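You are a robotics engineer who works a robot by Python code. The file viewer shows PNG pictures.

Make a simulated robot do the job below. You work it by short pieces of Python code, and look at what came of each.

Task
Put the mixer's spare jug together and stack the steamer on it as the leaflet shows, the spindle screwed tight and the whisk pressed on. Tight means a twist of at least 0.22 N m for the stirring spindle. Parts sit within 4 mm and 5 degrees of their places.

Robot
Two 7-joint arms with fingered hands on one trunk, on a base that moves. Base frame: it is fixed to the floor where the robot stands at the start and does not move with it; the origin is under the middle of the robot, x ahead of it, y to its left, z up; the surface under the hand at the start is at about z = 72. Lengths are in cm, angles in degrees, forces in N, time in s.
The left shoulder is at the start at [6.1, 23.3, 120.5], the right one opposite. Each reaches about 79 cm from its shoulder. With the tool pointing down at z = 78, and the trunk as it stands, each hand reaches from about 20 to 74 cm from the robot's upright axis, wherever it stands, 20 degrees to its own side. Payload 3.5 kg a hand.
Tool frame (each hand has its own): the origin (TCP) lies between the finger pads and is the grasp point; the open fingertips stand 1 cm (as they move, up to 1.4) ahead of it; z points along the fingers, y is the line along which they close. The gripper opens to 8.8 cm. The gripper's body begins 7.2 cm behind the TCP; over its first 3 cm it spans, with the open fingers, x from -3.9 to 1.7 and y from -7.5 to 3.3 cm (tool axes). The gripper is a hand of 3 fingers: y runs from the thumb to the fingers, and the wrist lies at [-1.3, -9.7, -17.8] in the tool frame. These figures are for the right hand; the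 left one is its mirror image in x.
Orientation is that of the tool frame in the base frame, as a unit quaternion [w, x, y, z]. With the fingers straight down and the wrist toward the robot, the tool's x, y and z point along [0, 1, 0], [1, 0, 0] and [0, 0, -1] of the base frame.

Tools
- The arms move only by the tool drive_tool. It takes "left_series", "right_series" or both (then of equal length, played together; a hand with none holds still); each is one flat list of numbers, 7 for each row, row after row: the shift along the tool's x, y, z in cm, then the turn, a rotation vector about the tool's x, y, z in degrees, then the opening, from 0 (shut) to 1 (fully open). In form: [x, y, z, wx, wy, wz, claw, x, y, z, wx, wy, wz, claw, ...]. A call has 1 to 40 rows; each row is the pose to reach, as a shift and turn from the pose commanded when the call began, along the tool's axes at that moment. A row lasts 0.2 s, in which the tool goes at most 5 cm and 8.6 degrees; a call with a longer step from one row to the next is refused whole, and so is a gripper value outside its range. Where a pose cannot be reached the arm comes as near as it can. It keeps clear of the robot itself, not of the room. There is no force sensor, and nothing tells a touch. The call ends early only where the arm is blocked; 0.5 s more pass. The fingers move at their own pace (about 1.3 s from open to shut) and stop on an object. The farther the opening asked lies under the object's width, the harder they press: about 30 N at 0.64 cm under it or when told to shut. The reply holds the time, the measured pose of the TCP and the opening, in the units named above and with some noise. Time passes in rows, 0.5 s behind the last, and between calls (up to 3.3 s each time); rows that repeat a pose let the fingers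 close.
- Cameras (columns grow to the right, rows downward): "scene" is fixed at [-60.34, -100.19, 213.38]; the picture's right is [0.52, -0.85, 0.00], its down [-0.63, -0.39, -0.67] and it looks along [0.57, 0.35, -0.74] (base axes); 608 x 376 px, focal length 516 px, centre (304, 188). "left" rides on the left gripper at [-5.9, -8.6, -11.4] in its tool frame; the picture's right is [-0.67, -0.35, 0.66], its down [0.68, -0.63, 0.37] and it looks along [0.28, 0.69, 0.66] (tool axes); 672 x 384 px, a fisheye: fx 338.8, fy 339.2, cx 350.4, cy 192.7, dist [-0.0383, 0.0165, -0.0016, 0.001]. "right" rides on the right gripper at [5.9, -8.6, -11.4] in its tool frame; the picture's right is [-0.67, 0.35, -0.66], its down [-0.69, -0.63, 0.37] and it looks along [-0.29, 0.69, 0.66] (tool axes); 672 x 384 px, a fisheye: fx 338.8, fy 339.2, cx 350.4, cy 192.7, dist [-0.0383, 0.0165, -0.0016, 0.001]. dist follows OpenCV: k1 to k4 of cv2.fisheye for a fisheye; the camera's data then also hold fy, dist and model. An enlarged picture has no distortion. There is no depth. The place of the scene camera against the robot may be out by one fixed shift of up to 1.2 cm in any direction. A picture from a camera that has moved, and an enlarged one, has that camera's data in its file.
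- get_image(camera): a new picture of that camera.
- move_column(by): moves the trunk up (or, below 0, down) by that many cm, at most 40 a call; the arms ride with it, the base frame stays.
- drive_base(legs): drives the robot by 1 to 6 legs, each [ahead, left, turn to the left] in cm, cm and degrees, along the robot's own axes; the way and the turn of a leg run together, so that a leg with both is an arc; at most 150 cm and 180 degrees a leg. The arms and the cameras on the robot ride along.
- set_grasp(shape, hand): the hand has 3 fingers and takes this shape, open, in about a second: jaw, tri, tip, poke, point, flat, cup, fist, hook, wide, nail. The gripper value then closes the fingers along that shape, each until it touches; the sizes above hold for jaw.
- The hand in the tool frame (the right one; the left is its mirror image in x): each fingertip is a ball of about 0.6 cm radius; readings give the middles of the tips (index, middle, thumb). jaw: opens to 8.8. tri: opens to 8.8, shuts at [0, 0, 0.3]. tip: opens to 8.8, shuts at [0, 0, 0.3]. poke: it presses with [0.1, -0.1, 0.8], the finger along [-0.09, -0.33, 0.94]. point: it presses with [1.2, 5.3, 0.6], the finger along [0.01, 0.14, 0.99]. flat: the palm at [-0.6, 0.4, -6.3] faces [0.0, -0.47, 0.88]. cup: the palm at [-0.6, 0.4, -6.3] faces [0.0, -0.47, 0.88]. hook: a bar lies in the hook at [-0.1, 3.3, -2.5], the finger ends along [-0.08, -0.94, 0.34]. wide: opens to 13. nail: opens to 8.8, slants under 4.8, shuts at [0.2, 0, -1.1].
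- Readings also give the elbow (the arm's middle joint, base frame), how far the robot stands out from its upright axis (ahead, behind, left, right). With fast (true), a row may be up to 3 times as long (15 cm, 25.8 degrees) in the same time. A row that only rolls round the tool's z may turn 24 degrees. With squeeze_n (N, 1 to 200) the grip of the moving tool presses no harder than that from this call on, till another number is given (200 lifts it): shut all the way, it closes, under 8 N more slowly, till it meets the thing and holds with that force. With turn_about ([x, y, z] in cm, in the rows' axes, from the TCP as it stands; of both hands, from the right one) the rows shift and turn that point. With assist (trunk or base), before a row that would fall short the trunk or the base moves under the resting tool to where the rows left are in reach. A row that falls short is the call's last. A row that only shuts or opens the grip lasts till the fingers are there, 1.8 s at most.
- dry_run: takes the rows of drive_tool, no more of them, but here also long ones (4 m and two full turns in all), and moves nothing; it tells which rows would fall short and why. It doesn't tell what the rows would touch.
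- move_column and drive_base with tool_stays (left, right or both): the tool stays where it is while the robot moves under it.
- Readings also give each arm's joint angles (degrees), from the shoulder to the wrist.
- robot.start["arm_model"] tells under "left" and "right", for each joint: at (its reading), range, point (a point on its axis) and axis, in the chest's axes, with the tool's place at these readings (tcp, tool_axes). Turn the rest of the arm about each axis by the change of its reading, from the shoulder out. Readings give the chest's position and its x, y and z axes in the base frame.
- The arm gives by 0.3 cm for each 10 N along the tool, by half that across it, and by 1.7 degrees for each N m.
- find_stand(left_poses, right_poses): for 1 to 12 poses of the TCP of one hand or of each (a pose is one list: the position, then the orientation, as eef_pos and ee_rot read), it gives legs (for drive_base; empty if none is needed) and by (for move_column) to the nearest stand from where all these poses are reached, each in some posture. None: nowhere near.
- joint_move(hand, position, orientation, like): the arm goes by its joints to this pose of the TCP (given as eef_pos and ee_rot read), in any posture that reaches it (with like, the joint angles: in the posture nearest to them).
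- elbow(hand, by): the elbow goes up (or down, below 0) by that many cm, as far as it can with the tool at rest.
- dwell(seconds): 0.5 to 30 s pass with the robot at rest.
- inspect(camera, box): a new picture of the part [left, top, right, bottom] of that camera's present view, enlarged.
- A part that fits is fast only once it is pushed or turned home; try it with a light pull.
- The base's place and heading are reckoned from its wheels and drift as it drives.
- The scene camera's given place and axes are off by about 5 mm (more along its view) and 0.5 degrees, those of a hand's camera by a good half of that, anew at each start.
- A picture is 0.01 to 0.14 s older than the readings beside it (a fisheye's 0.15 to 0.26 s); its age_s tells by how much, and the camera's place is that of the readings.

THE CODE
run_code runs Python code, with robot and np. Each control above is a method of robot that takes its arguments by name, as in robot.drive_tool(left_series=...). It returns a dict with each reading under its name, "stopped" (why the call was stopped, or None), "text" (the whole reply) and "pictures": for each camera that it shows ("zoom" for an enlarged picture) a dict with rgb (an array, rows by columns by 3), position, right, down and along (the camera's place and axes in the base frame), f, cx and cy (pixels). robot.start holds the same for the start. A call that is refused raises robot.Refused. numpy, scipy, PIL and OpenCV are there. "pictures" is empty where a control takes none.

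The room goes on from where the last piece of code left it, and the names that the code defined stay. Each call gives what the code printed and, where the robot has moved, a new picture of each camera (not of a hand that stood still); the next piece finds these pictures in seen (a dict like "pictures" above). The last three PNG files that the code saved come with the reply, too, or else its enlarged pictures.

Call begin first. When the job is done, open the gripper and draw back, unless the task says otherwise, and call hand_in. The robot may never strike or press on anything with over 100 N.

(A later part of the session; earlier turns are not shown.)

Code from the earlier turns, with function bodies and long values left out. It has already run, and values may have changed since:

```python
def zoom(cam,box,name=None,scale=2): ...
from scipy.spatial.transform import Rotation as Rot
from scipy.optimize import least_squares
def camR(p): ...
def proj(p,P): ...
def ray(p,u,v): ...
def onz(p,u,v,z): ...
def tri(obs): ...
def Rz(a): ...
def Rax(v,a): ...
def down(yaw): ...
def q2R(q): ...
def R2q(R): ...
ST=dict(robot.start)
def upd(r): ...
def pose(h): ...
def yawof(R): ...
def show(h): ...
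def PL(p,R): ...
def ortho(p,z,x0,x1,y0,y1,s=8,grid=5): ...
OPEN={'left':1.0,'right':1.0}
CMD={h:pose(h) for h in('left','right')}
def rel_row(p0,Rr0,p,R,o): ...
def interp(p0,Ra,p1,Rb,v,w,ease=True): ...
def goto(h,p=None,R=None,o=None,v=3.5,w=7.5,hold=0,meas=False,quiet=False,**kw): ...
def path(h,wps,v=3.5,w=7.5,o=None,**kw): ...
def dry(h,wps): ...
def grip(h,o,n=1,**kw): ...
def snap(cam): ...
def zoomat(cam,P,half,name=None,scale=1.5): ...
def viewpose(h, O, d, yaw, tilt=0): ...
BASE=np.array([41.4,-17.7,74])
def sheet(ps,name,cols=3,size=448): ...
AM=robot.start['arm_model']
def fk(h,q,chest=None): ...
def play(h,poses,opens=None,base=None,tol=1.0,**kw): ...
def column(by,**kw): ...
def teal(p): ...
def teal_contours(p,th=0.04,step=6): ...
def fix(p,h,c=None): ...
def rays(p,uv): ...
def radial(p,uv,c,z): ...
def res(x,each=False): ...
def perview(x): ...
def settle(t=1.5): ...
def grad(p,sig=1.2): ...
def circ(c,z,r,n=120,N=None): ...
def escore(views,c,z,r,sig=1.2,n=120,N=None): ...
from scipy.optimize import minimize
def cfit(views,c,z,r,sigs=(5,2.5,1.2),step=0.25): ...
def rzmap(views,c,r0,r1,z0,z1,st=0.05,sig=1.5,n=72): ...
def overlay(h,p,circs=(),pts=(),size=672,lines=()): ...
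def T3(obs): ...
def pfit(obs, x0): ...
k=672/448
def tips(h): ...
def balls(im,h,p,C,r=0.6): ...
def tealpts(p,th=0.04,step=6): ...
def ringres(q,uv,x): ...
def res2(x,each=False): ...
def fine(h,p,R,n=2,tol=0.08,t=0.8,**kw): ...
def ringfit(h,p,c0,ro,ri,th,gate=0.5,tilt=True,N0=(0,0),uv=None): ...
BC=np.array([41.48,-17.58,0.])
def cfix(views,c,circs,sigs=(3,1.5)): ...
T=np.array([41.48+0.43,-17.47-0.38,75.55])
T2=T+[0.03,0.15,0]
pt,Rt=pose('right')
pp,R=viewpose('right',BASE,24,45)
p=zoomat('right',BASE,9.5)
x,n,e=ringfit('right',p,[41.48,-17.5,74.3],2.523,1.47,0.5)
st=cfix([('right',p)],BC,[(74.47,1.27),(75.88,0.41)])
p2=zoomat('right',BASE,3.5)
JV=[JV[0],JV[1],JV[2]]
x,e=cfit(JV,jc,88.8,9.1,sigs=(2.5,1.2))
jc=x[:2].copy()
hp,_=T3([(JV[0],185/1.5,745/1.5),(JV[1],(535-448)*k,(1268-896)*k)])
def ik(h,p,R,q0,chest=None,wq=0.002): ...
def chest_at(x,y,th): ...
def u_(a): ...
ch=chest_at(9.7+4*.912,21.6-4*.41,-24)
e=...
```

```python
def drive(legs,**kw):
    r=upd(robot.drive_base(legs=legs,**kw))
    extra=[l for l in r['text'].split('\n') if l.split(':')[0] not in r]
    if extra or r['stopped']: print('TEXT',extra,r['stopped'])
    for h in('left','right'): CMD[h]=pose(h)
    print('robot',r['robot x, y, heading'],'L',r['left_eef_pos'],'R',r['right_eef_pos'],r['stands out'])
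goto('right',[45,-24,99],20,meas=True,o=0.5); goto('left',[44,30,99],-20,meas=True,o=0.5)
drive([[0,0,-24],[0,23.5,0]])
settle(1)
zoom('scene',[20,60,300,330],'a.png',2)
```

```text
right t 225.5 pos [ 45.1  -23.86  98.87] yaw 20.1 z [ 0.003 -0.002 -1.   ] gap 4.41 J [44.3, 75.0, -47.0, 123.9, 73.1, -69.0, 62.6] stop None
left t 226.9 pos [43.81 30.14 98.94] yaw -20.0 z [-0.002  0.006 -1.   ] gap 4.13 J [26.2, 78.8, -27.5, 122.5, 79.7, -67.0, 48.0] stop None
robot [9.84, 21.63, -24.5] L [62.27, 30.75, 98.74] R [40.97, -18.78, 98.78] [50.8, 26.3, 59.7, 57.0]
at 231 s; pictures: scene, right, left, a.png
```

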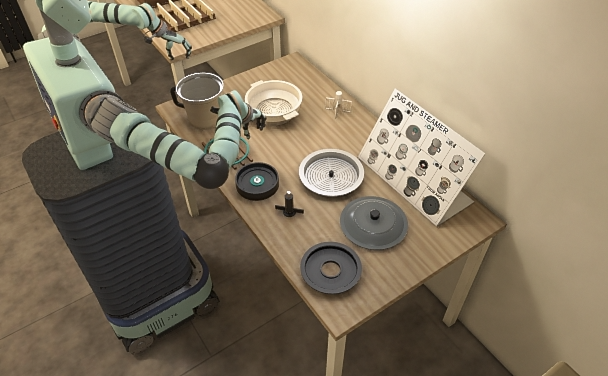

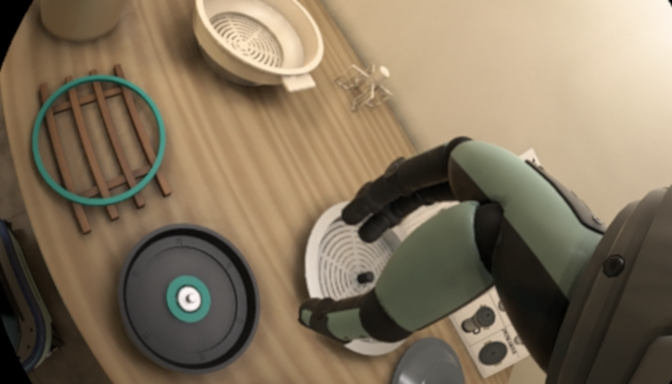

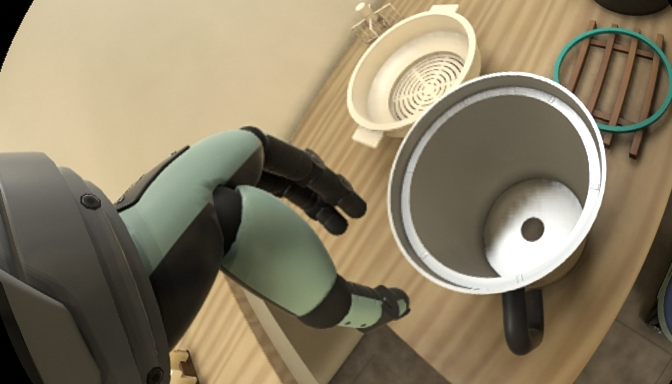

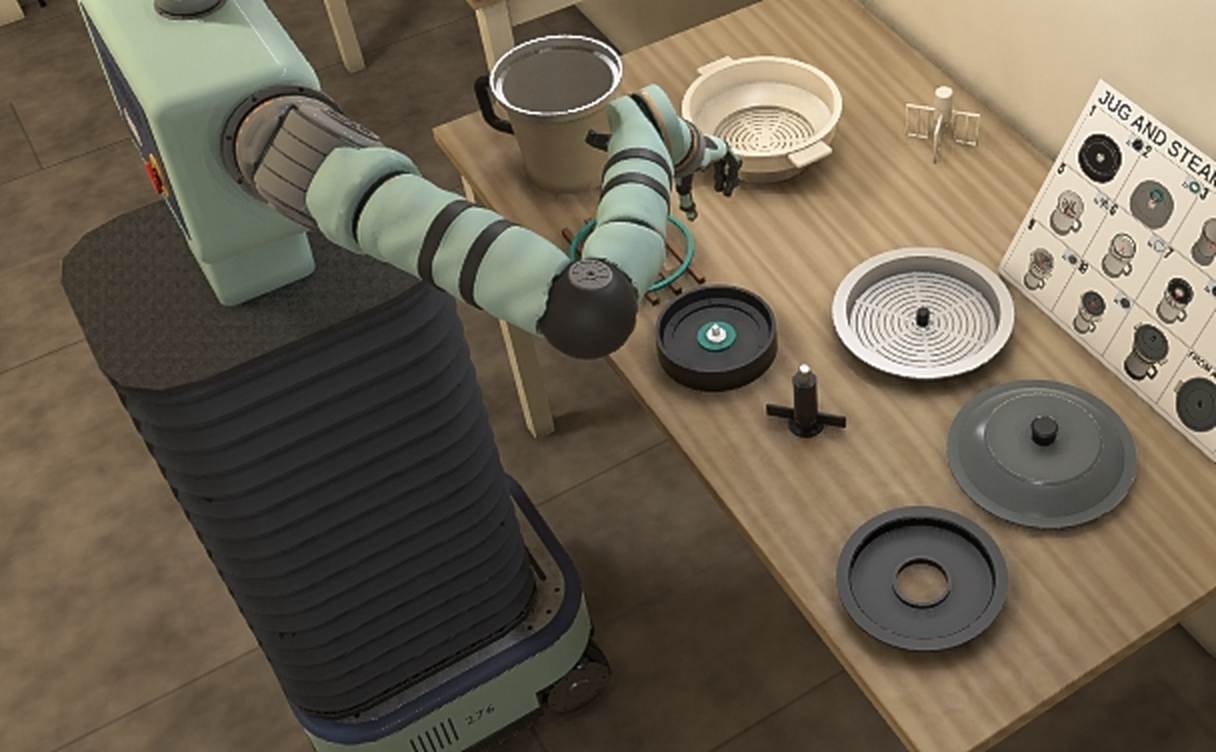

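```python
ps=zoom('scene',[20,60,300,330])
def torob(P):
    x,y,t=ST['robot x, y, heading']; return Rz(-t)@(np.asarray(P)-[x,y,0])
for z in(90,93,96):
    print(z,[np.round(torob(onz(ps,u/2,v/2,z))[:2],1) for u,v in[(180,392),(300,343),(420,290),(62,268),(112,378),(90,230),(395,262)]])
print('table edge',[np.round(torob(onz(ps,u/2,v/2,71.7))[:2],1) for u,v in[(434,128),(620,365),(900,740)]])
print('base front',[np.round(torob(onz(ps,u/2,v/2,22))[:2],1) for u,v in[(512,478),(560,540),(583,590),(530,640),(310,725)]])
```

```text
90 [array([-16. ,  -9.2]), array([-2.1, -9.5]), array([13. , -9.2]), array([-21.8,  19.1]), array([-21.8,  -2.7]), array([-17.2,  24.2]), array([12.4, -2.8])]
93 [array([-15.9, -12.4]), array([ -2.3, -12.7]), array([ 12.4, -12.3]), array([-21.6,  15.2]), array([-21.5,  -6.1]), array([-17.1,  20.2]), array([11.8, -6.2])]
96 [array([-15.8, -15.6]), array([ -2.6, -15.8]), array([ 11.7, -15.5]), array([-21.4,  11.4]), array([-21.3,  -9.4]), array([-17. ,  16.2]), array([11.1, -9.5])]
table edge [array([32.8, 42.4]), array([ 33.3, -17.8]), array([ 32.5, -82.5])]
base front [array([22.7, 12.7]), array([23.7, -3.1]), array([ 22.4, -13.7]), array([ 11.6, -17.2]), array([-21.2, -12.1])]
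at 231 s; pictures: 328_zoom.png
```

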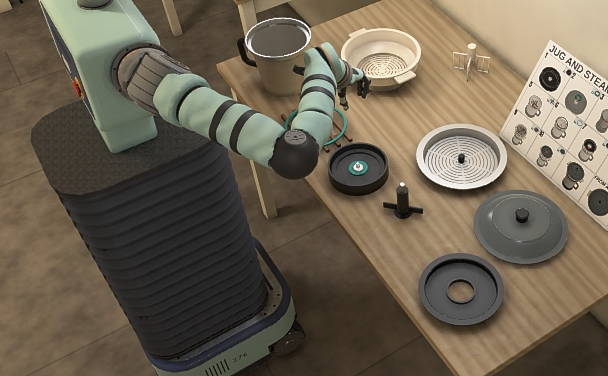

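```python
drive([[7,0,0]])
def goto2(pl,Rl,pr,Rr,ol=None,orr=None,v=3,w=7,meas=False,**kw):
    cur={h:(pose(h) if meas else CMD[h]) for h in('left','right')}
    tg={'left':(np.asarray(pl,float),down(Rl) if np.isscalar(Rl) else Rl),'right':(np.asarray(pr,float),down(Rr) if np.isscalar(Rr) else Rr)}
    n=max(len(interp(*cur[h],*tg[h],v,w)) for h in cur)
    ws=np.ones(n)
    if n>4: ws[0]=ws[-1]=0.35; ws[1]=ws[-2]=0.7
    ts=np.cumsum(ws)/ws.sum(); P={}
    for h in cur:
        rv=Rot.from_matrix(cur[h][1].T@tg[h][1]).as_rotvec()
        P[h]=[(cur[h][0]+(tg[h][0]-cur[h][0])*t,cur[h][1]@Rot.from_rotvec(rv*t).as_matrix()) for t in ts]
    return play2(P,ol,orr,base=cur,**kw)
def play2(P,ol=None,orr=None,base=None,tol=1.0,dryrun=False,**kw):
    cur=dict(base) if base else {h:CMD[h] for h in P}
    O={'left':OPEN['left'] if ol is None else ol,'right':OPEN['right'] if orr is None else orr}
    n=len(P['left'])
    for i in range(0,n,40):
        a={h+'_series':[float(x) for p,R in P[h][i:i+40] for x in rel_row(*cur[h],p,R,O[h])] for h in P}
        if dryrun: print(robot.dry_run(**a)['text']); return
        r=upd(robot.drive_tool(**a,**kw)); OPEN.update(O)
        extra=[l for l in r['text'].split('\n') if l.split(':')[0] not in r]
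        if extra: print('TEXT',extra)
        bad=bool(r['stopped'])
        for h in P:
            cur[h]=P[h][min(i+40,n)-1]; CMD[h]=cur[h]
            if np.linalg.norm(pose(h)[0]-cur[h][0])>tol: bad=True
        if bad:
            for h in P: print('cmd',cur[h][0]); CMD[h]=pose(h); show(h)
            raise RuntimeError('fell short')
    for h in P: show(h)
    return r
JC=np.array([61.04,22.6,0]); 
JV=[];BV=[]
for (yl,yr) in[(-40,10),(-80,45)]:
    pl,Rl=viewpose('left',JC+[0,0,86],27,yl); pr,Rr=viewpose('right',BASE,30,yr)
    print(pl,pr)
    goto2(pl,Rl,pr,Rr,meas=True); settle(2)
    JV.append(('left',zoomat('left',JC+[0,0,85],13))); BV.append(('right',zoomat('right',BASE,10)))
BCI=[(75.95,7.92),(75.95,7.38),(74.2,5.8),(75.9,0.41),(74.4,1.33)]
JCI=[(88.85,9.09),(87.45,7.86),(72.1,1.49)]
for v in JV: print('jug',cfix([v],JC,JCI,sigs=(8,4,1.5)))
for v in BV: print('base',cfix([v],BC,BCI,sigs=(8,4,1.5)))
c=cfix(JV,JC,JCI,sigs=(8,4,1.5)); b=cfix(BV,BC,BCI,sigs=(8,4,1.5)); print(c,b)
sheet([overlay(*v,[(c[0],c[1],z,r) for z,r in JCI]) for v in JV]+[overlay(*v,[(b[0],b[1],z,r) for z,r in BCI]) for v in BV],'a.png',2,672)
```

```text
robot [16.25, 18.52, -24.7] L [68.73, 27.57, 98.88] R [47.49, -21.9, 98.6] [51.0, 26.1, 59.5, 57.2]
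[62.438 29.836 98.69 ] [ 37.67  -24.959  89.367]
left t 234.9 pos [62.27 29.85 98.73] yaw -40.1 z [ 0.001 -0.002 -1.   ] gap 4.32 J [13.0, 88.0, -21.7, 136.9, 70.2, -63.4, 63.7] stop None
right t 234.9 pos [ 37.65 -24.84  89.49] yaw 9.8 z [ 0.003  0.    -1.   ] gap 4.41 J [22.7, 87.1, -49.1, 122.8, 65.7, -33.9, 28.8] stop None
[66.762 27.245 98.69 ] [ 42.508 -25.786  89.367]
left t 238.8 pos [66.85 27.34 98.78] yaw -79.9 z [-0.002 -0.002 -1.   ] gap 4.32 J [27.9, 79.1, -28.6, 113.6, 111.1, -63.0, -6.7] stop None
right t 238.8 pos [ 42.36 -25.79  89.34] yaw 45.3 z [-0.002  0.005 -1.   ] gap 4.41 J [37.1, 76.1, -53.0, 100.8, 121.5, -52.6, -40.6] stop None
jug [61.061 21.869]
jug [61.144 21.84 ]
base [ 41.11  -17.955]
base [ 41.129 -18.129]
[61.104 21.85 ] [ 41.13  -18.031]
at 241 s; pictures: scene, right, left, a.png
```

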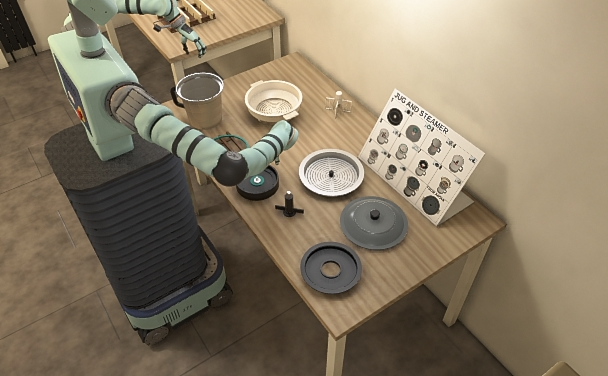

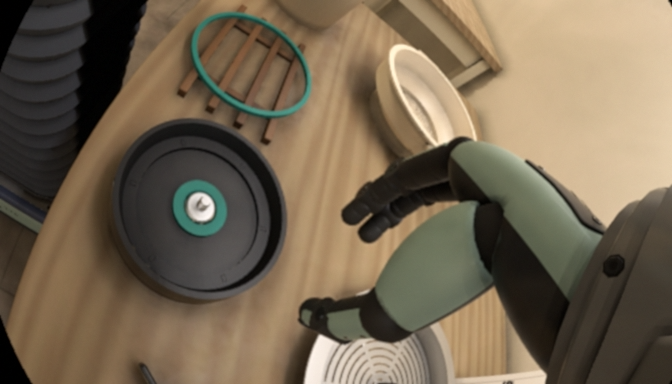

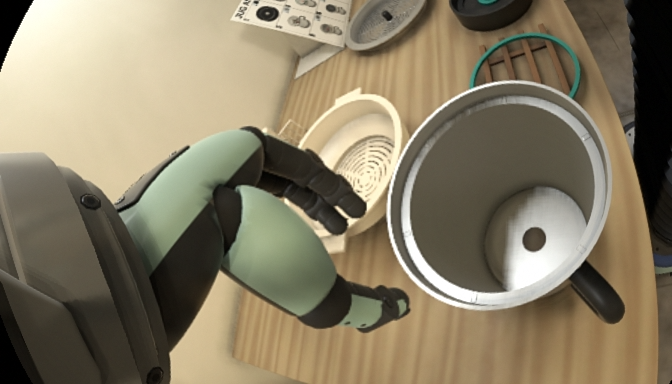

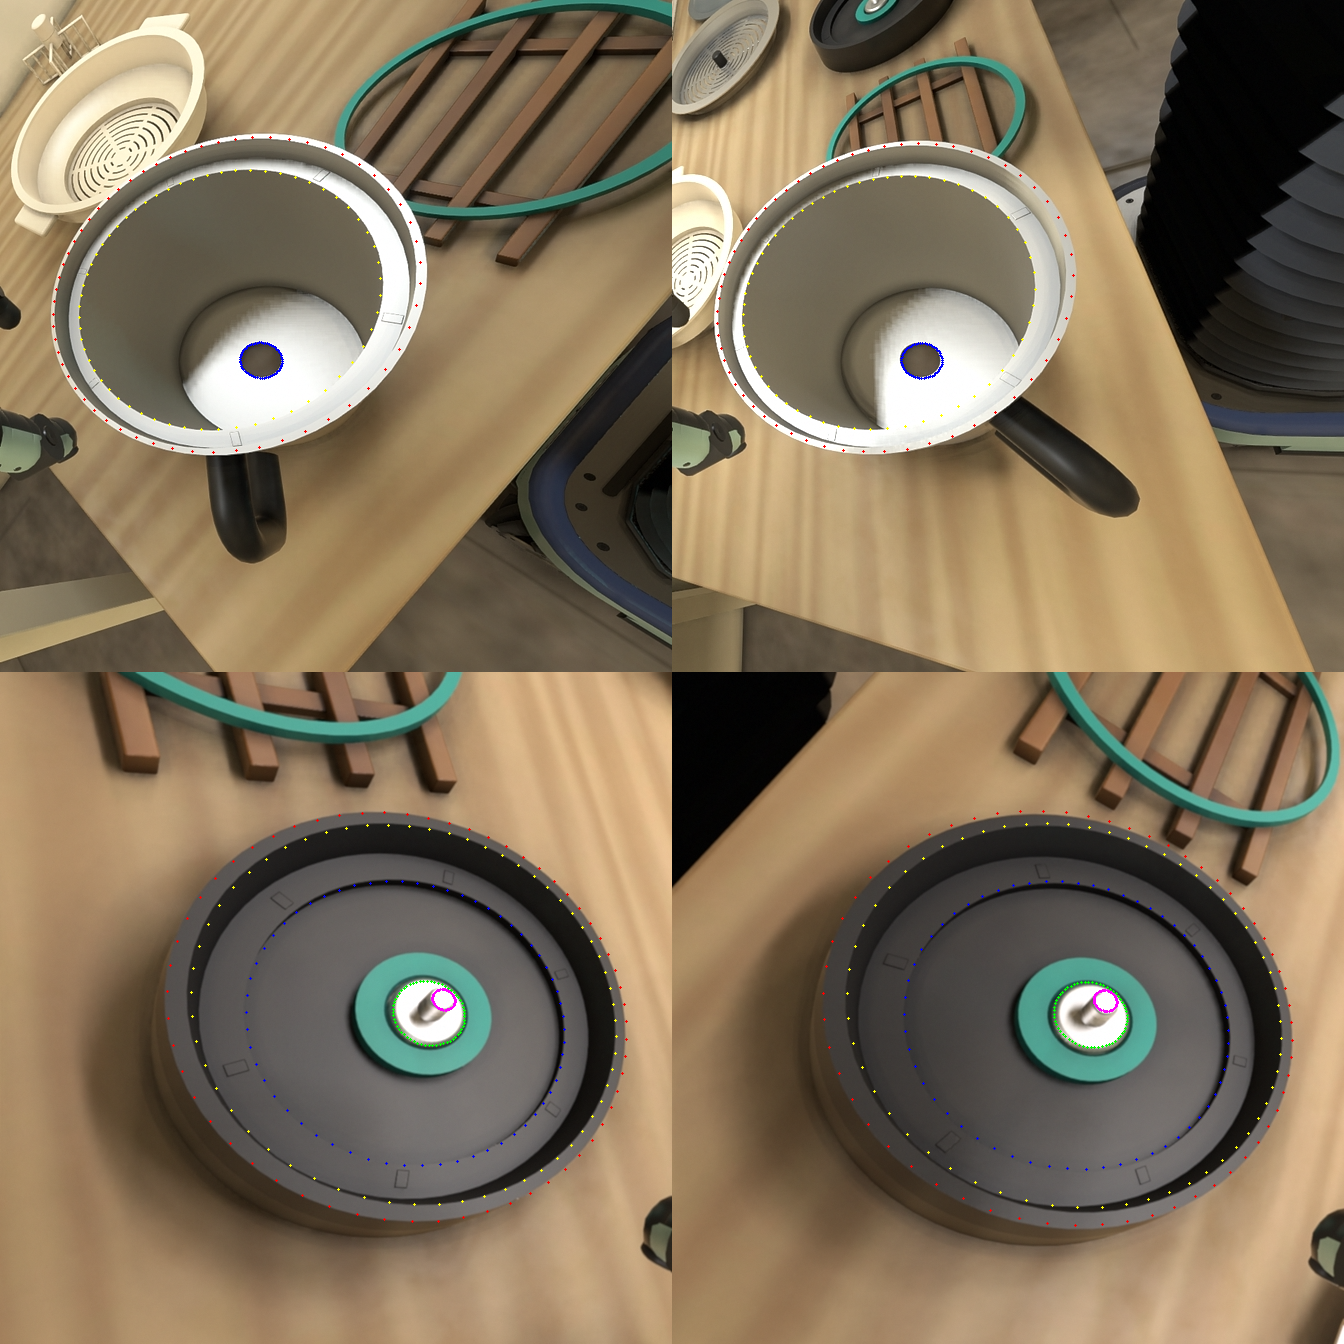

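```python
JC=np.array([61.10,21.85,0]); BC=np.array([41.12,-18.04,0])
sheet([ortho(fix(JV[i][1],'left'),85,48,66,22,40,s=35,grid=1) for i in(0,1)],'a.png',2,630)
def rimpose(c,ax,z,r=8.97):
    c=np.array([c[0],c[1],z])
    return (c+r*u_(ax),down(ax+180),c-r*u_(ax),down(ax))
def dry2(ps):
    play2({'left':[(a[0],a[1]) for a in ps],'right':[(a[2],a[3]) for a in ps]},dryrun=True)
AX=84
dry2([(*CMD['left'],np.array([45,-15,97.]),down(60)),rimpose(JC,AX,96),rimpose(JC,AX,88.4),rimpose(JC,AX,96),rimpose((JC+BC)/2,62,96),rimpose(BC,40,96),rimpose(BC,40,90.6)])
```

```text
every row is in reach
left fingertips at the last pose, as now bent (base frame): [[45.6, -13.8, 90.4], [46.5, -14.9, 90.4], [50.3, -10.5, 90.5]]
right fingertips at the last pose, as now bent (base frame): [[35.9, -21.8, 90.2], [36.8, -22.9, 90.2], [32.0, -25.8, 90.4]]
at 241 s; pictures: scene, a.png
```

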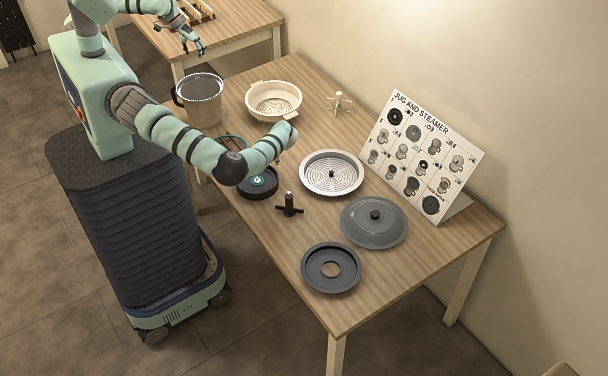

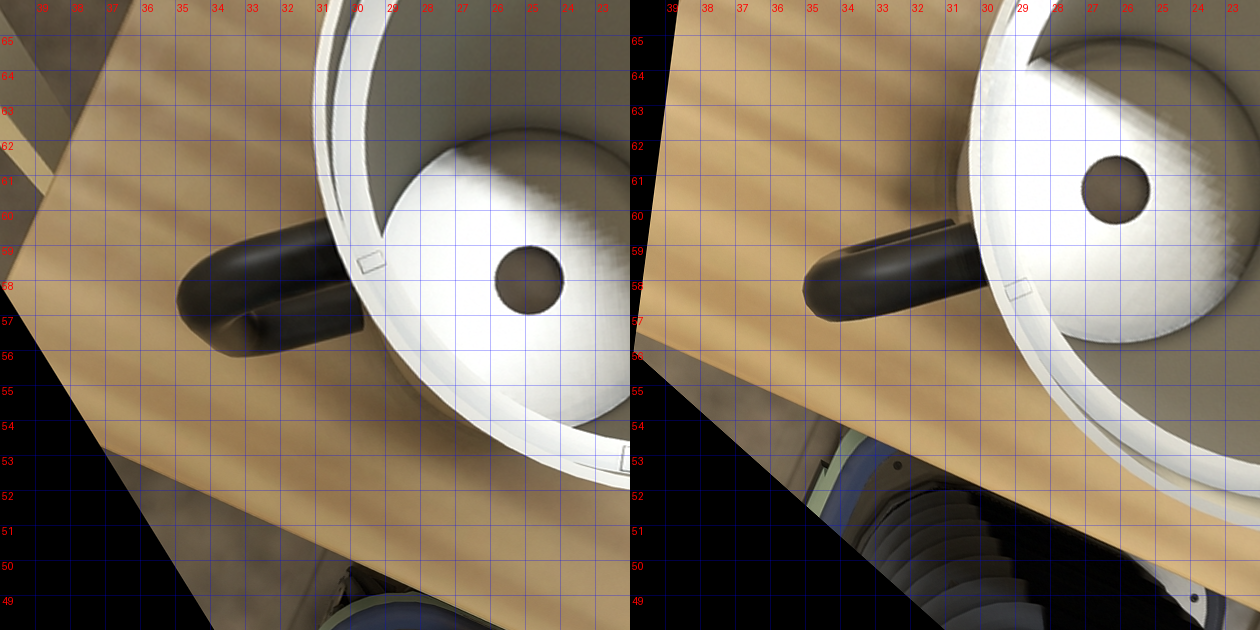

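```python
goto('right',[45,-15,97],60,meas=True,o=0.35)
goto2(*rimpose(JC,AX,97),ol=0.35,orr=0.35,meas=True)
goto2(*rimpose(JC,AX,92),meas=True); settle(2)
JN=[(h,zoomat(h,JC+[0,0,88],11)) for h in('left','right')]
for v in JN: print('jug',cfix([v],JC,JCI[:2],sigs=(4,1.5)))
for z,r in[(88.85,9.09),(88.85,8.85),(87.45,7.86),(87.4,8.8)]:
    print(cfit(JV+JN,JC,z,r,sigs=(2,1.2)))
sheet([balls(overlay(*v,[(JC[0],JC[1],z,r) for z,r in JCI]),*v,np.vstack([tips('left'),tips('right')])) for v in JN],'a.png',2,672)
```

```text
right t 242.5 pos [ 44.89 -15.07  97.06] yaw 60.1 z [-0.002 -0.006 -1.   ] gap 3.23 J [51.8, 71.5, -55.9, 114.0, 118.9, -63.2, -23.9] stop None
left t 246.3 pos [61.88 30.62 96.87] yaw -96.2 z [ 0.006 -0.    -1.   ] gap 3.23 J [16.5, 83.1, -22.8, 117.8, 122.1, -64.3, -28.4] stop None
right t 246.3 pos [60.43 12.81 97.21] yaw 83.9 z [ 0.002  0.002 -1.   ] gap 3.23 J [76.4, 14.8, -65.3, 72.3, 117.3, -74.6, -24.3] stop None
left t 247.1 pos [62.07 30.69 92.1 ] yaw -96.2 z [-0.006  0.    -1.   ] gap 3.23 J [14.9, 77.3, -26.3, 113.6, 117.1, -63.2, -32.1] stop None
right t 247.1 pos [60.26 12.98 91.94] yaw 83.9 z [ 0.     0.002 -1.   ] gap 3.23 J [72.3, 12.5, -68.2, 68.5, 114.3, -70.1, -29.9] stop None
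jug [60.874 21.974]
jug [61.047 21.903]
(array([60.998, 21.908, 88.774,  9.148]), 0.354180365136288)
(array([61.112, 21.805, 88.875,  8.958]), 0.3514464993758981)
(array([61.132, 21.768, 87.27 ,  7.959]), 0.37521654396864496)
(array([61.075, 22.059, 87.333,  8.797]), 0.32055644283017304)
at 249 s; pictures: scene, right, left, a.png
```

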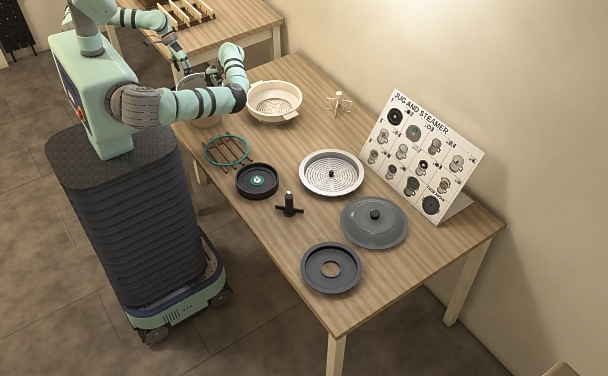

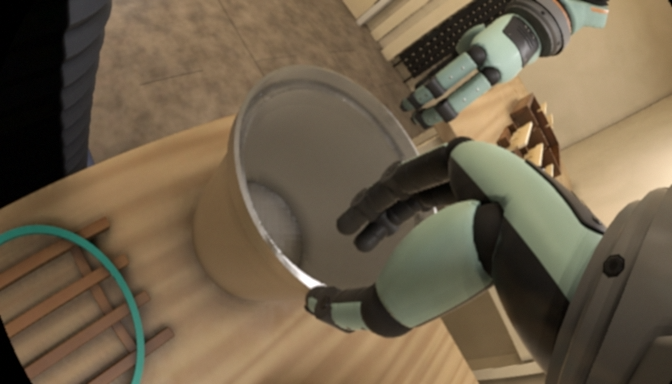

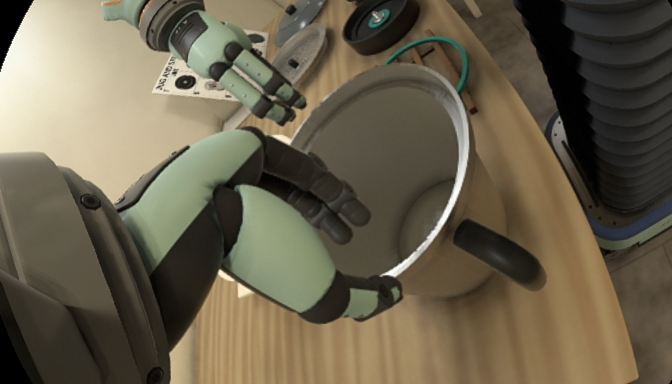

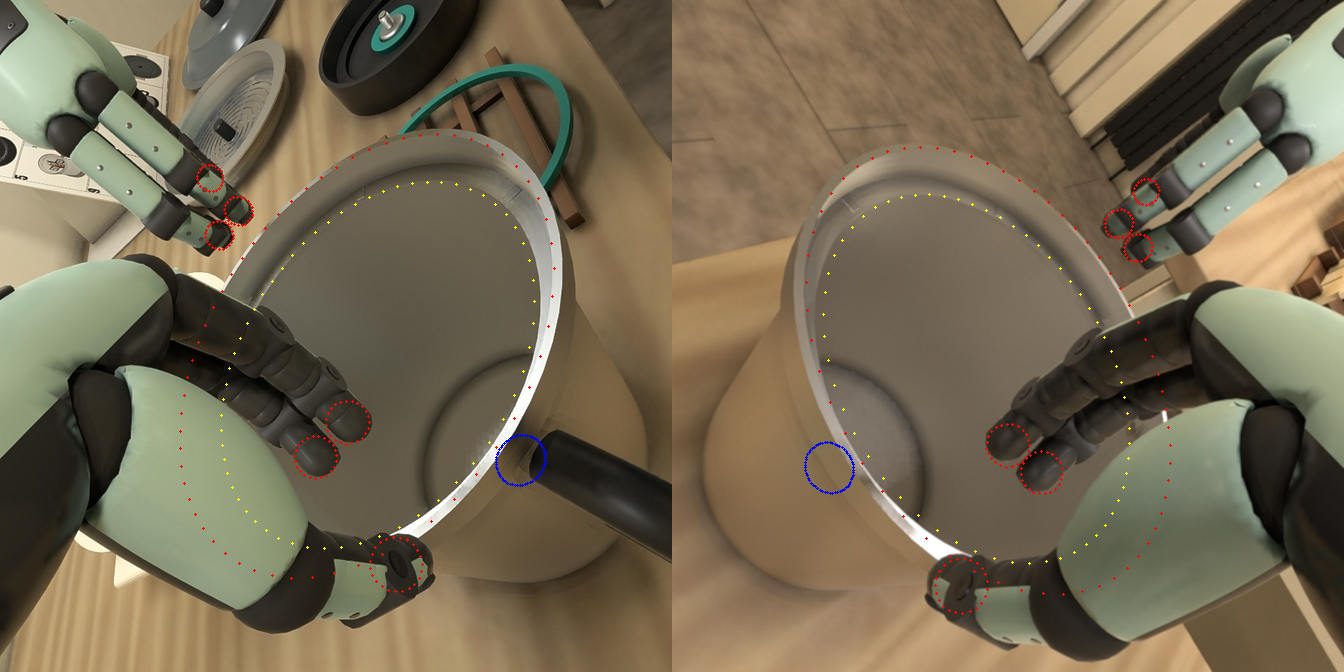

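```python
JC=np.array([61.03,21.88,0]); RR=9.05
goto2(*rimpose(JC,AX,90.5,RR),meas=True,v=1); settle(1)
goto2(*rimpose(JC,AX,88.45,RR),meas=True,v=0.7); settle(1)
def grip2(ol,orr,n=3,**kw):
    return play2({h:[CMD[h]]*n for h in('left','right')},ol,orr,**kw)
grip2(0.12,0.12,2,squeeze_n=22); grip2(0,0,4,squeeze_n=22); settle(0.5)
print(ST['left_fingertips'],ST['right_fingertips'])
goto2(*rimpose(JC,AX,90.5,RR),v=0.6); settle(1)
print(ST['left_fingertips'],ST['right_fingertips'])
JN=[(h,zoomat(h,JC+[0,0,88],12)) for h in('left','right')]
sheet([overlay(*v,[(JC[0],JC[1],90.85,9.2)]) for v in JN]+[zoomat('scene',JC+[0,0,84],20)],'a.png',2,672)
```

```text
left t 249.8 pos [62.1  31.   90.47] yaw -96.2 z [ 0.004 -0.002 -1.   ] gap 3.23 J [13.4, 75.6, -26.8, 112.3, 115.0, -61.9, -34.3] stop None
right t 249.8 pos [60.02 12.89 90.55] yaw 83.9 z [ 0.002  0.002 -1.   ] gap 3.23 J [70.8, 12.0, -68.5, 67.6, 113.1, -69.2, -31.5] stop None
left t 252.5 pos [61.85 30.69 88.46] yaw -95.8 z [-0.004  0.    -1.   ] gap 3.23 J [13.3, 73.0, -28.4, 110.5, 112.5, -61.2, -35.0] stop None
right t 252.5 pos [60.15 12.86 88.24] yaw 83.8 z [-0.006  0.    -1.   ] gap 3.23 J [69.0, 9.9, -68.8, 63.8, 112.4, -68.8, -34.4] stop None
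left t 255.4 pos [61.83 30.71 88.46] yaw -95.8 z [-0.004  0.    -1.   ] gap 0.93 J [13.2, 73.0, -28.4, 110.5, 112.5, -61.2, -35.0] stop None
right t 255.4 pos [60.14 12.87 88.26] yaw 83.8 z [-0.006  0.    -1.   ] gap 1.04 J [69.0, 10.0, -68.8, 63.8, 112.4, -68.8, -34.4] stop None
left t 257.1 pos [61.88 30.67 88.39] yaw -95.8 z [-0.004 -0.002 -1.   ] gap 0.02 J [13.2, 72.9, -28.4, 110.4, 112.5, -61.2, -35.1] stop None
right t 257.1 pos [60.14 12.96 88.37] yaw 84.2 z [-0.006  0.    -1.   ] gap 0.0 J [68.9, 9.9, -68.7, 63.7, 112.6, -68.8, -34.7] stop None
[[-0.43, 0.47, 0.3], [0.89, 0.68, 0.26], [0.03, -0.38, 0.25]] [[0.6, 0.32, 0.24], [-1.13, 0.38, 0.37], [-0.01, -0.63, 0.17]]
left t 259.1 pos [61.82 30.87 90.25] yaw -95.8 z [-0.004  0.    -1.   ] gap 0.02 J [13.6, 75.4, -27.3, 112.8, 114.3, -61.6, -33.2] stop None
right t 259.1 pos [60.23 12.79 90.29] yaw 83.9 z [-0.008 -0.002 -1.   ] gap 0.0 J [70.6, 11.4, -68.2, 66.7, 113.2, -69.9, -31.6] stop None
[[-0.43, 0.47, 0.3], [0.89, 0.68, 0.26], [0.03, -0.38, 0.25]] [[0.58, 0.41, 0.28], [-0.96, 0.39, 0.33], [0.09, -0.47, 0.14]]
at 260 s; pictures: scene, right, left, a.png
```

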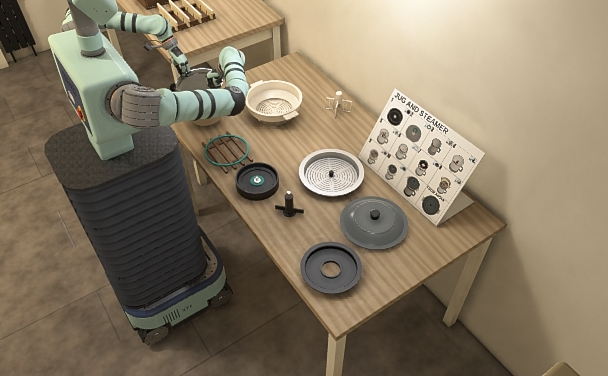

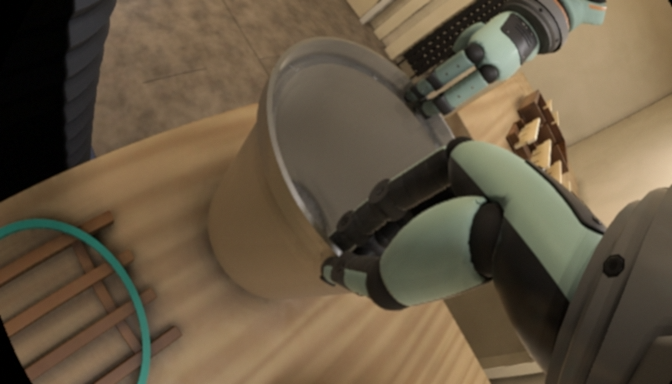

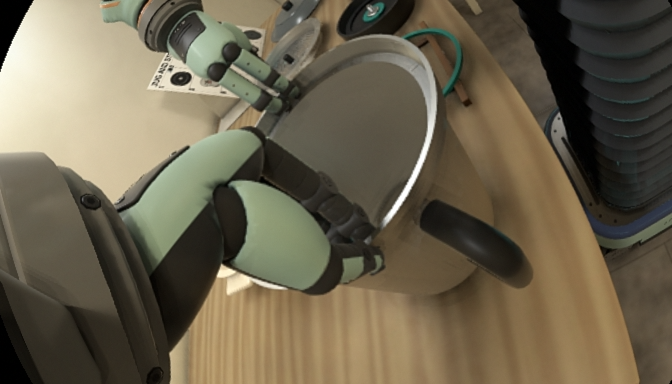

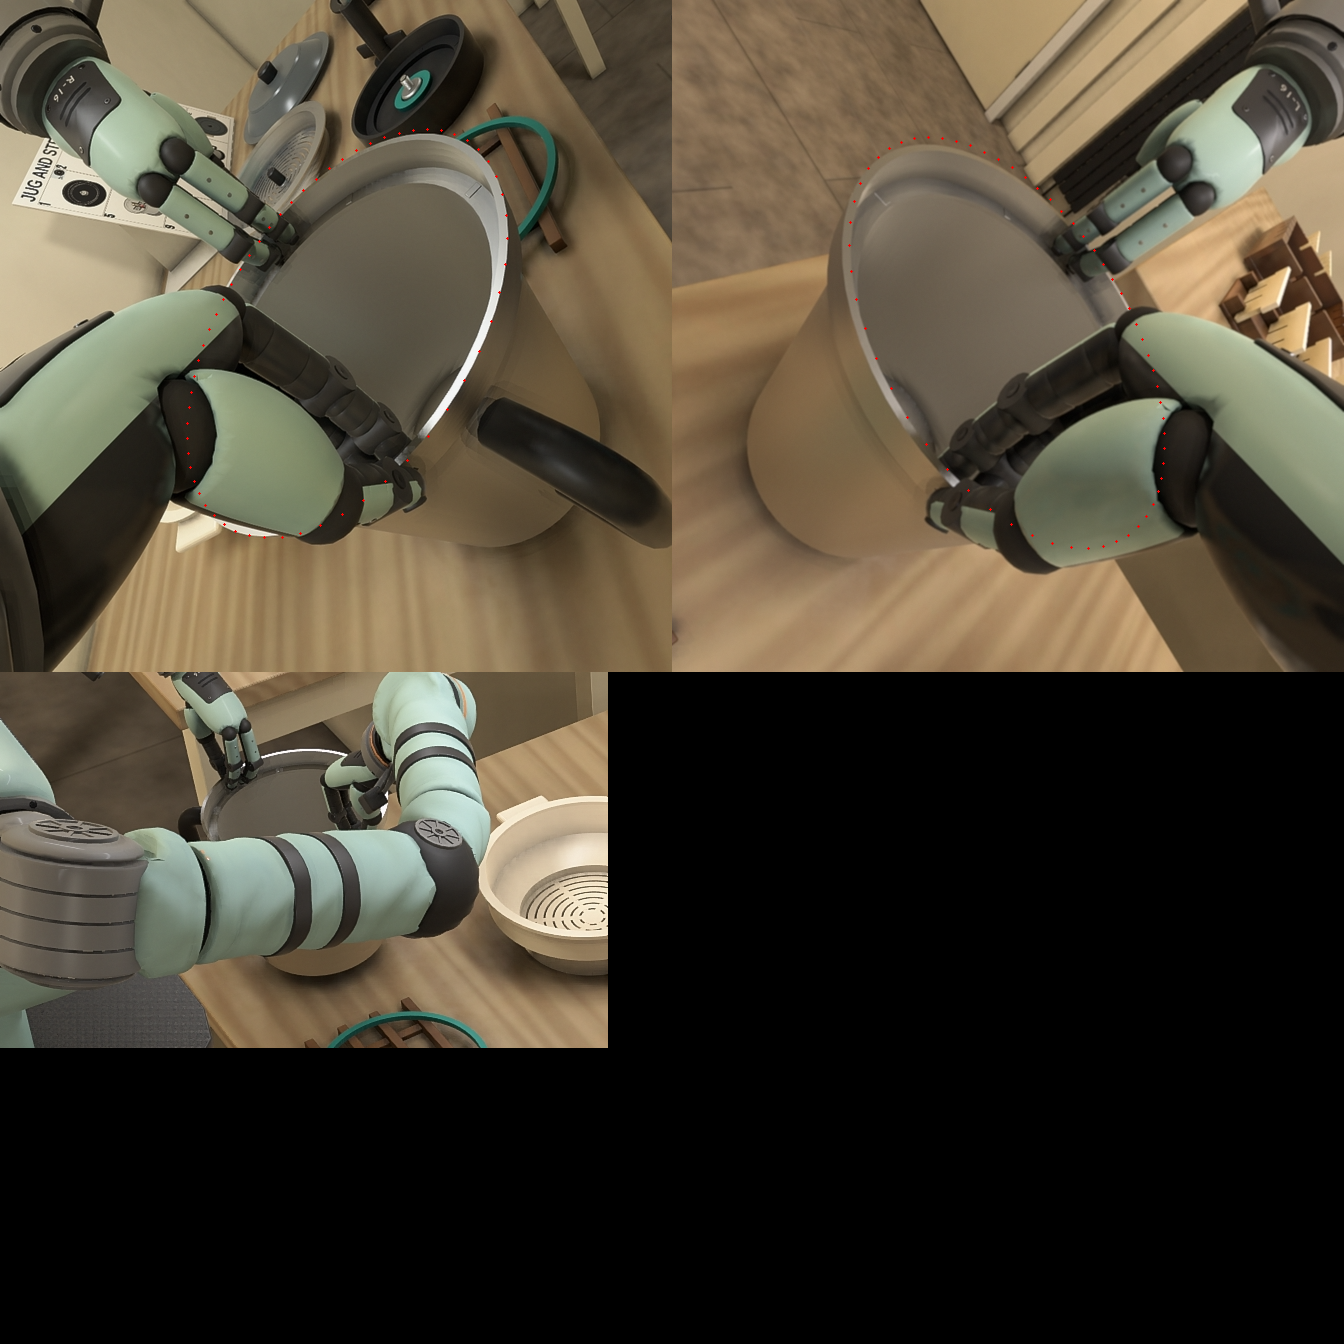

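```python
def carry(c0,a0,z0,c1,a1,z1,r,v=1.5,**kw):
    c0=np.array([c0[0],c0[1],z0]); c1=np.array([c1[0],c1[1],z1])
    n=int(np.ceil(max(np.linalg.norm(c1-c0)/v,abs(a1-a0)/(2.5*v))*1.5))+1
    P={'left':[],'right':[]}
    for t in np.arange(1,n+1)/n:
        t=t*t*(3-2*t); c=c0+(c1-c0)*t; a=rimpose(c,a0+(a1-a0)*t,c[2],r)
        P['left'].append(a[:2]); P['right'].append(a[2:])
    return play2(P,**kw)
carry(JC,AX,90.5,JC,AX,95.2,RR,v=1)
MID=(JC+BC)/2
carry(JC,AX,95.2,MID,64,95.2,RR,v=1.8); print(ST['left_fingertips'],ST['right_fingertips'])
settle(1)
JN=[(h,zoomat(h,MID+[0,0,94],12)) for h in('left','right')]
sheet([overlay(*v,[(MID[0],MID[1],95.4,9.2)]) for v in JN],'a.png',2,500)
```

```text
left t 262.4 pos [61.91 30.75 95.2 ] yaw -95.8 z [-0.004 -0.002 -1.   ] gap 0.02 J [15.5, 81.5, -24.1, 116.7, 120.4, -63.4, -29.7] stop None
right t 262.4 pos [60.06 12.96 95.23] yaw 83.9 z [-0.006  0.    -1.   ] gap 0.0 J [74.8, 14.4, -66.7, 72.1, 116.1, -73.0, -25.4] stop None
left t 266.7 pos [55.12  9.7  95.18] yaw -115.7 z [-0.003  0.007 -1.   ] gap 0.02 J [47.6, 48.3, -47.9, 112.2, 106.1, -79.0, -8.2] stop None
right t 266.7 pos [47.2  -6.29 95.13] yaw 64.1 z [ 0.  0. -1.] gap 0.0 J [58.1, 59.0, -64.0, 115.6, 106.0, -60.4, -11.6] stop None
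[[-0.49, 0.55, 0.26], [0.89, 0.68, 0.26], [0.03, -0.38, 0.25]] [[0.58, 0.41, 0.28], [-0.9, 0.42, 0.38], [0.09, -0.47, 0.14]]
at 268 s; pictures: scene, right, left, a.png
```

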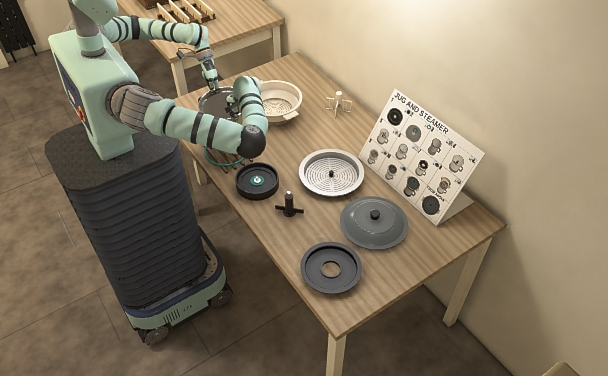

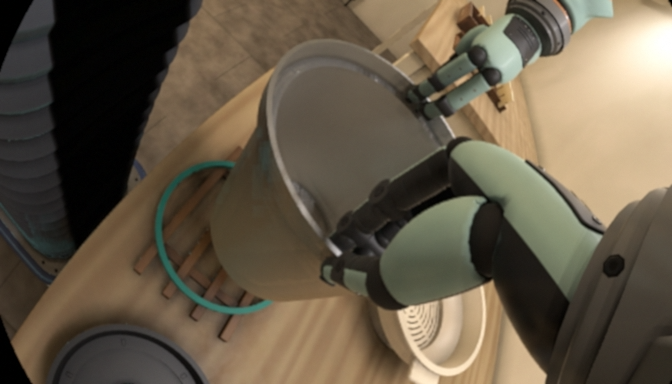

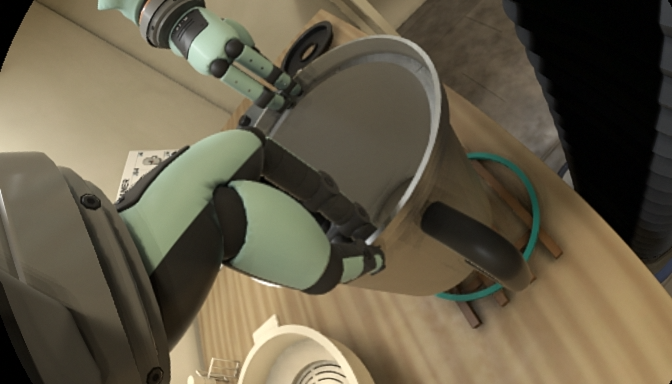

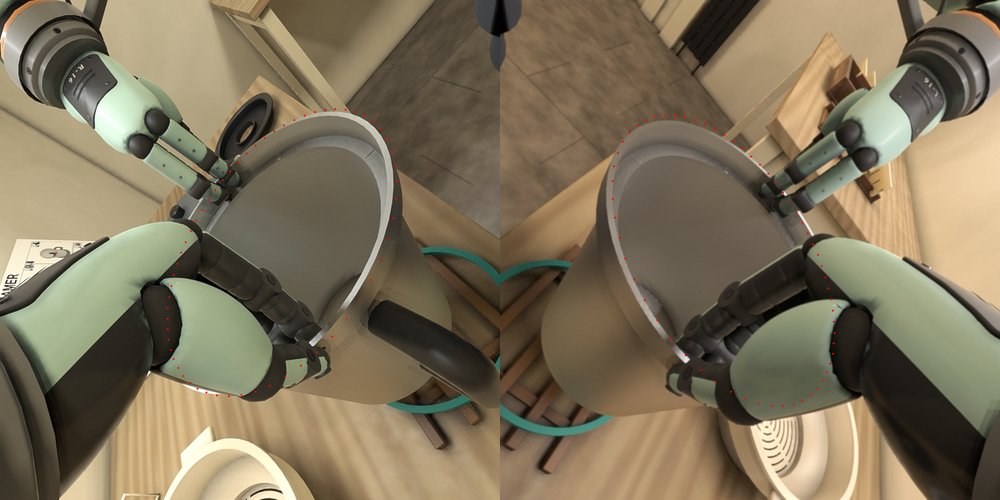

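```python
AX2=44.5
carry(MID,64,95.2,BC,AX2,95.2,RR,v=1.8); carry(BC,AX2,95.2,BC,AX2,93.8,RR,v=0.8)
settle(2)
JN=[(h,zoomat(h,BC+[0,0,88],14)) for h in('left','right')]
def bodyfit(views,x0,circs,sigs=(4,2,1.2)):
    # x: centre xyz of reference, tilt nx, ny ; circs: (dz, r)
    x=np.array(x0,float)
    def sc_(x,sg):
        n=np.array([x[3],x[4],1.]); n/=np.linalg.norm(n)
        return sum(escore(views,(x[:3]+n*dz)[:2],(x[:3]+n*dz)[2],r,sg,N=x[3:]) for dz,r in circs)
    for sg in sigs:
        o=minimize(lambda x:-sc_(x,sg),x,method='Nelder-Mead',options=dict(initial_simplex=np.vstack([x,x+np.diag([.15,.15,.15,.015,.015])*sg/3]),xatol=0.002,fatol=1e-5)); x=o.x
    return x,-o.fun
def bodycircs(x,circs):
    n=np.array([x[3],x[4],1.]); n/=np.linalg.norm(n)
    return [(*(x[:3]+n*dz),r,x[3],x[4]) for dz,r in circs]
JB=[(0,9.17),(0,8.92),(-1.5,7.95),(-17.0,6.75)]
x,e=bodyfit(JN,[BC[0],BC[1],93.9,0,0],JB); print(x,e,'bottom',bodycircs(x,JB)[-1])
print('base',cfix(JN,BC,BCI[:2]))
sheet([overlay(*v,bodycircs(x,JB)+[(BC[0],BC[1],75.95,7.92)]) for v in JN]+[zoomat('scene',BC+[0,0,80],13)],'a.png',2,672)
```

```text
left t 272.1 pos [ 47.44 -12.15  95.07] yaw -135.3 z [-0.004  0.002 -1.   ] gap 0.02 J [68.8, 7.3, -55.7, 69.6, 108.8, -84.3, -22.7] stop None
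right t 272.1 pos [ 34.56 -24.63  95.28] yaw 44.7 z [-0.005 -0.007 -1.   ] gap 0.0 J [31.5, 97.4, -51.5, 120.8, 128.2, -43.1, -43.8] stop None
left t 273.3 pos [ 47.6  -12.19  93.74] yaw -135.3 z [-0.007  0.003 -1.   ] gap 0.02 J [67.5, 6.7, -55.9, 68.3, 107.7, -83.4, -24.5] stop None
right t 273.3 pos [ 34.52 -24.61  93.76] yaw 44.7 z [-0.005 -0.007 -1.   ] gap 0.0 J [30.6, 95.6, -52.3, 119.7, 126.2, -42.1, -44.3] stop None
[ 41.16  -18.496  94.277  -0.04    0.052] 1.1767893552162554 bottom (41.83948896533234, -19.380607129975683, 77.31407046138922, 6.75, -0.04003807766106612, 0.052176586119654825)
base [ 41.217 -18.111]
at 275 s; pictures: scene, right, left, a.png
```

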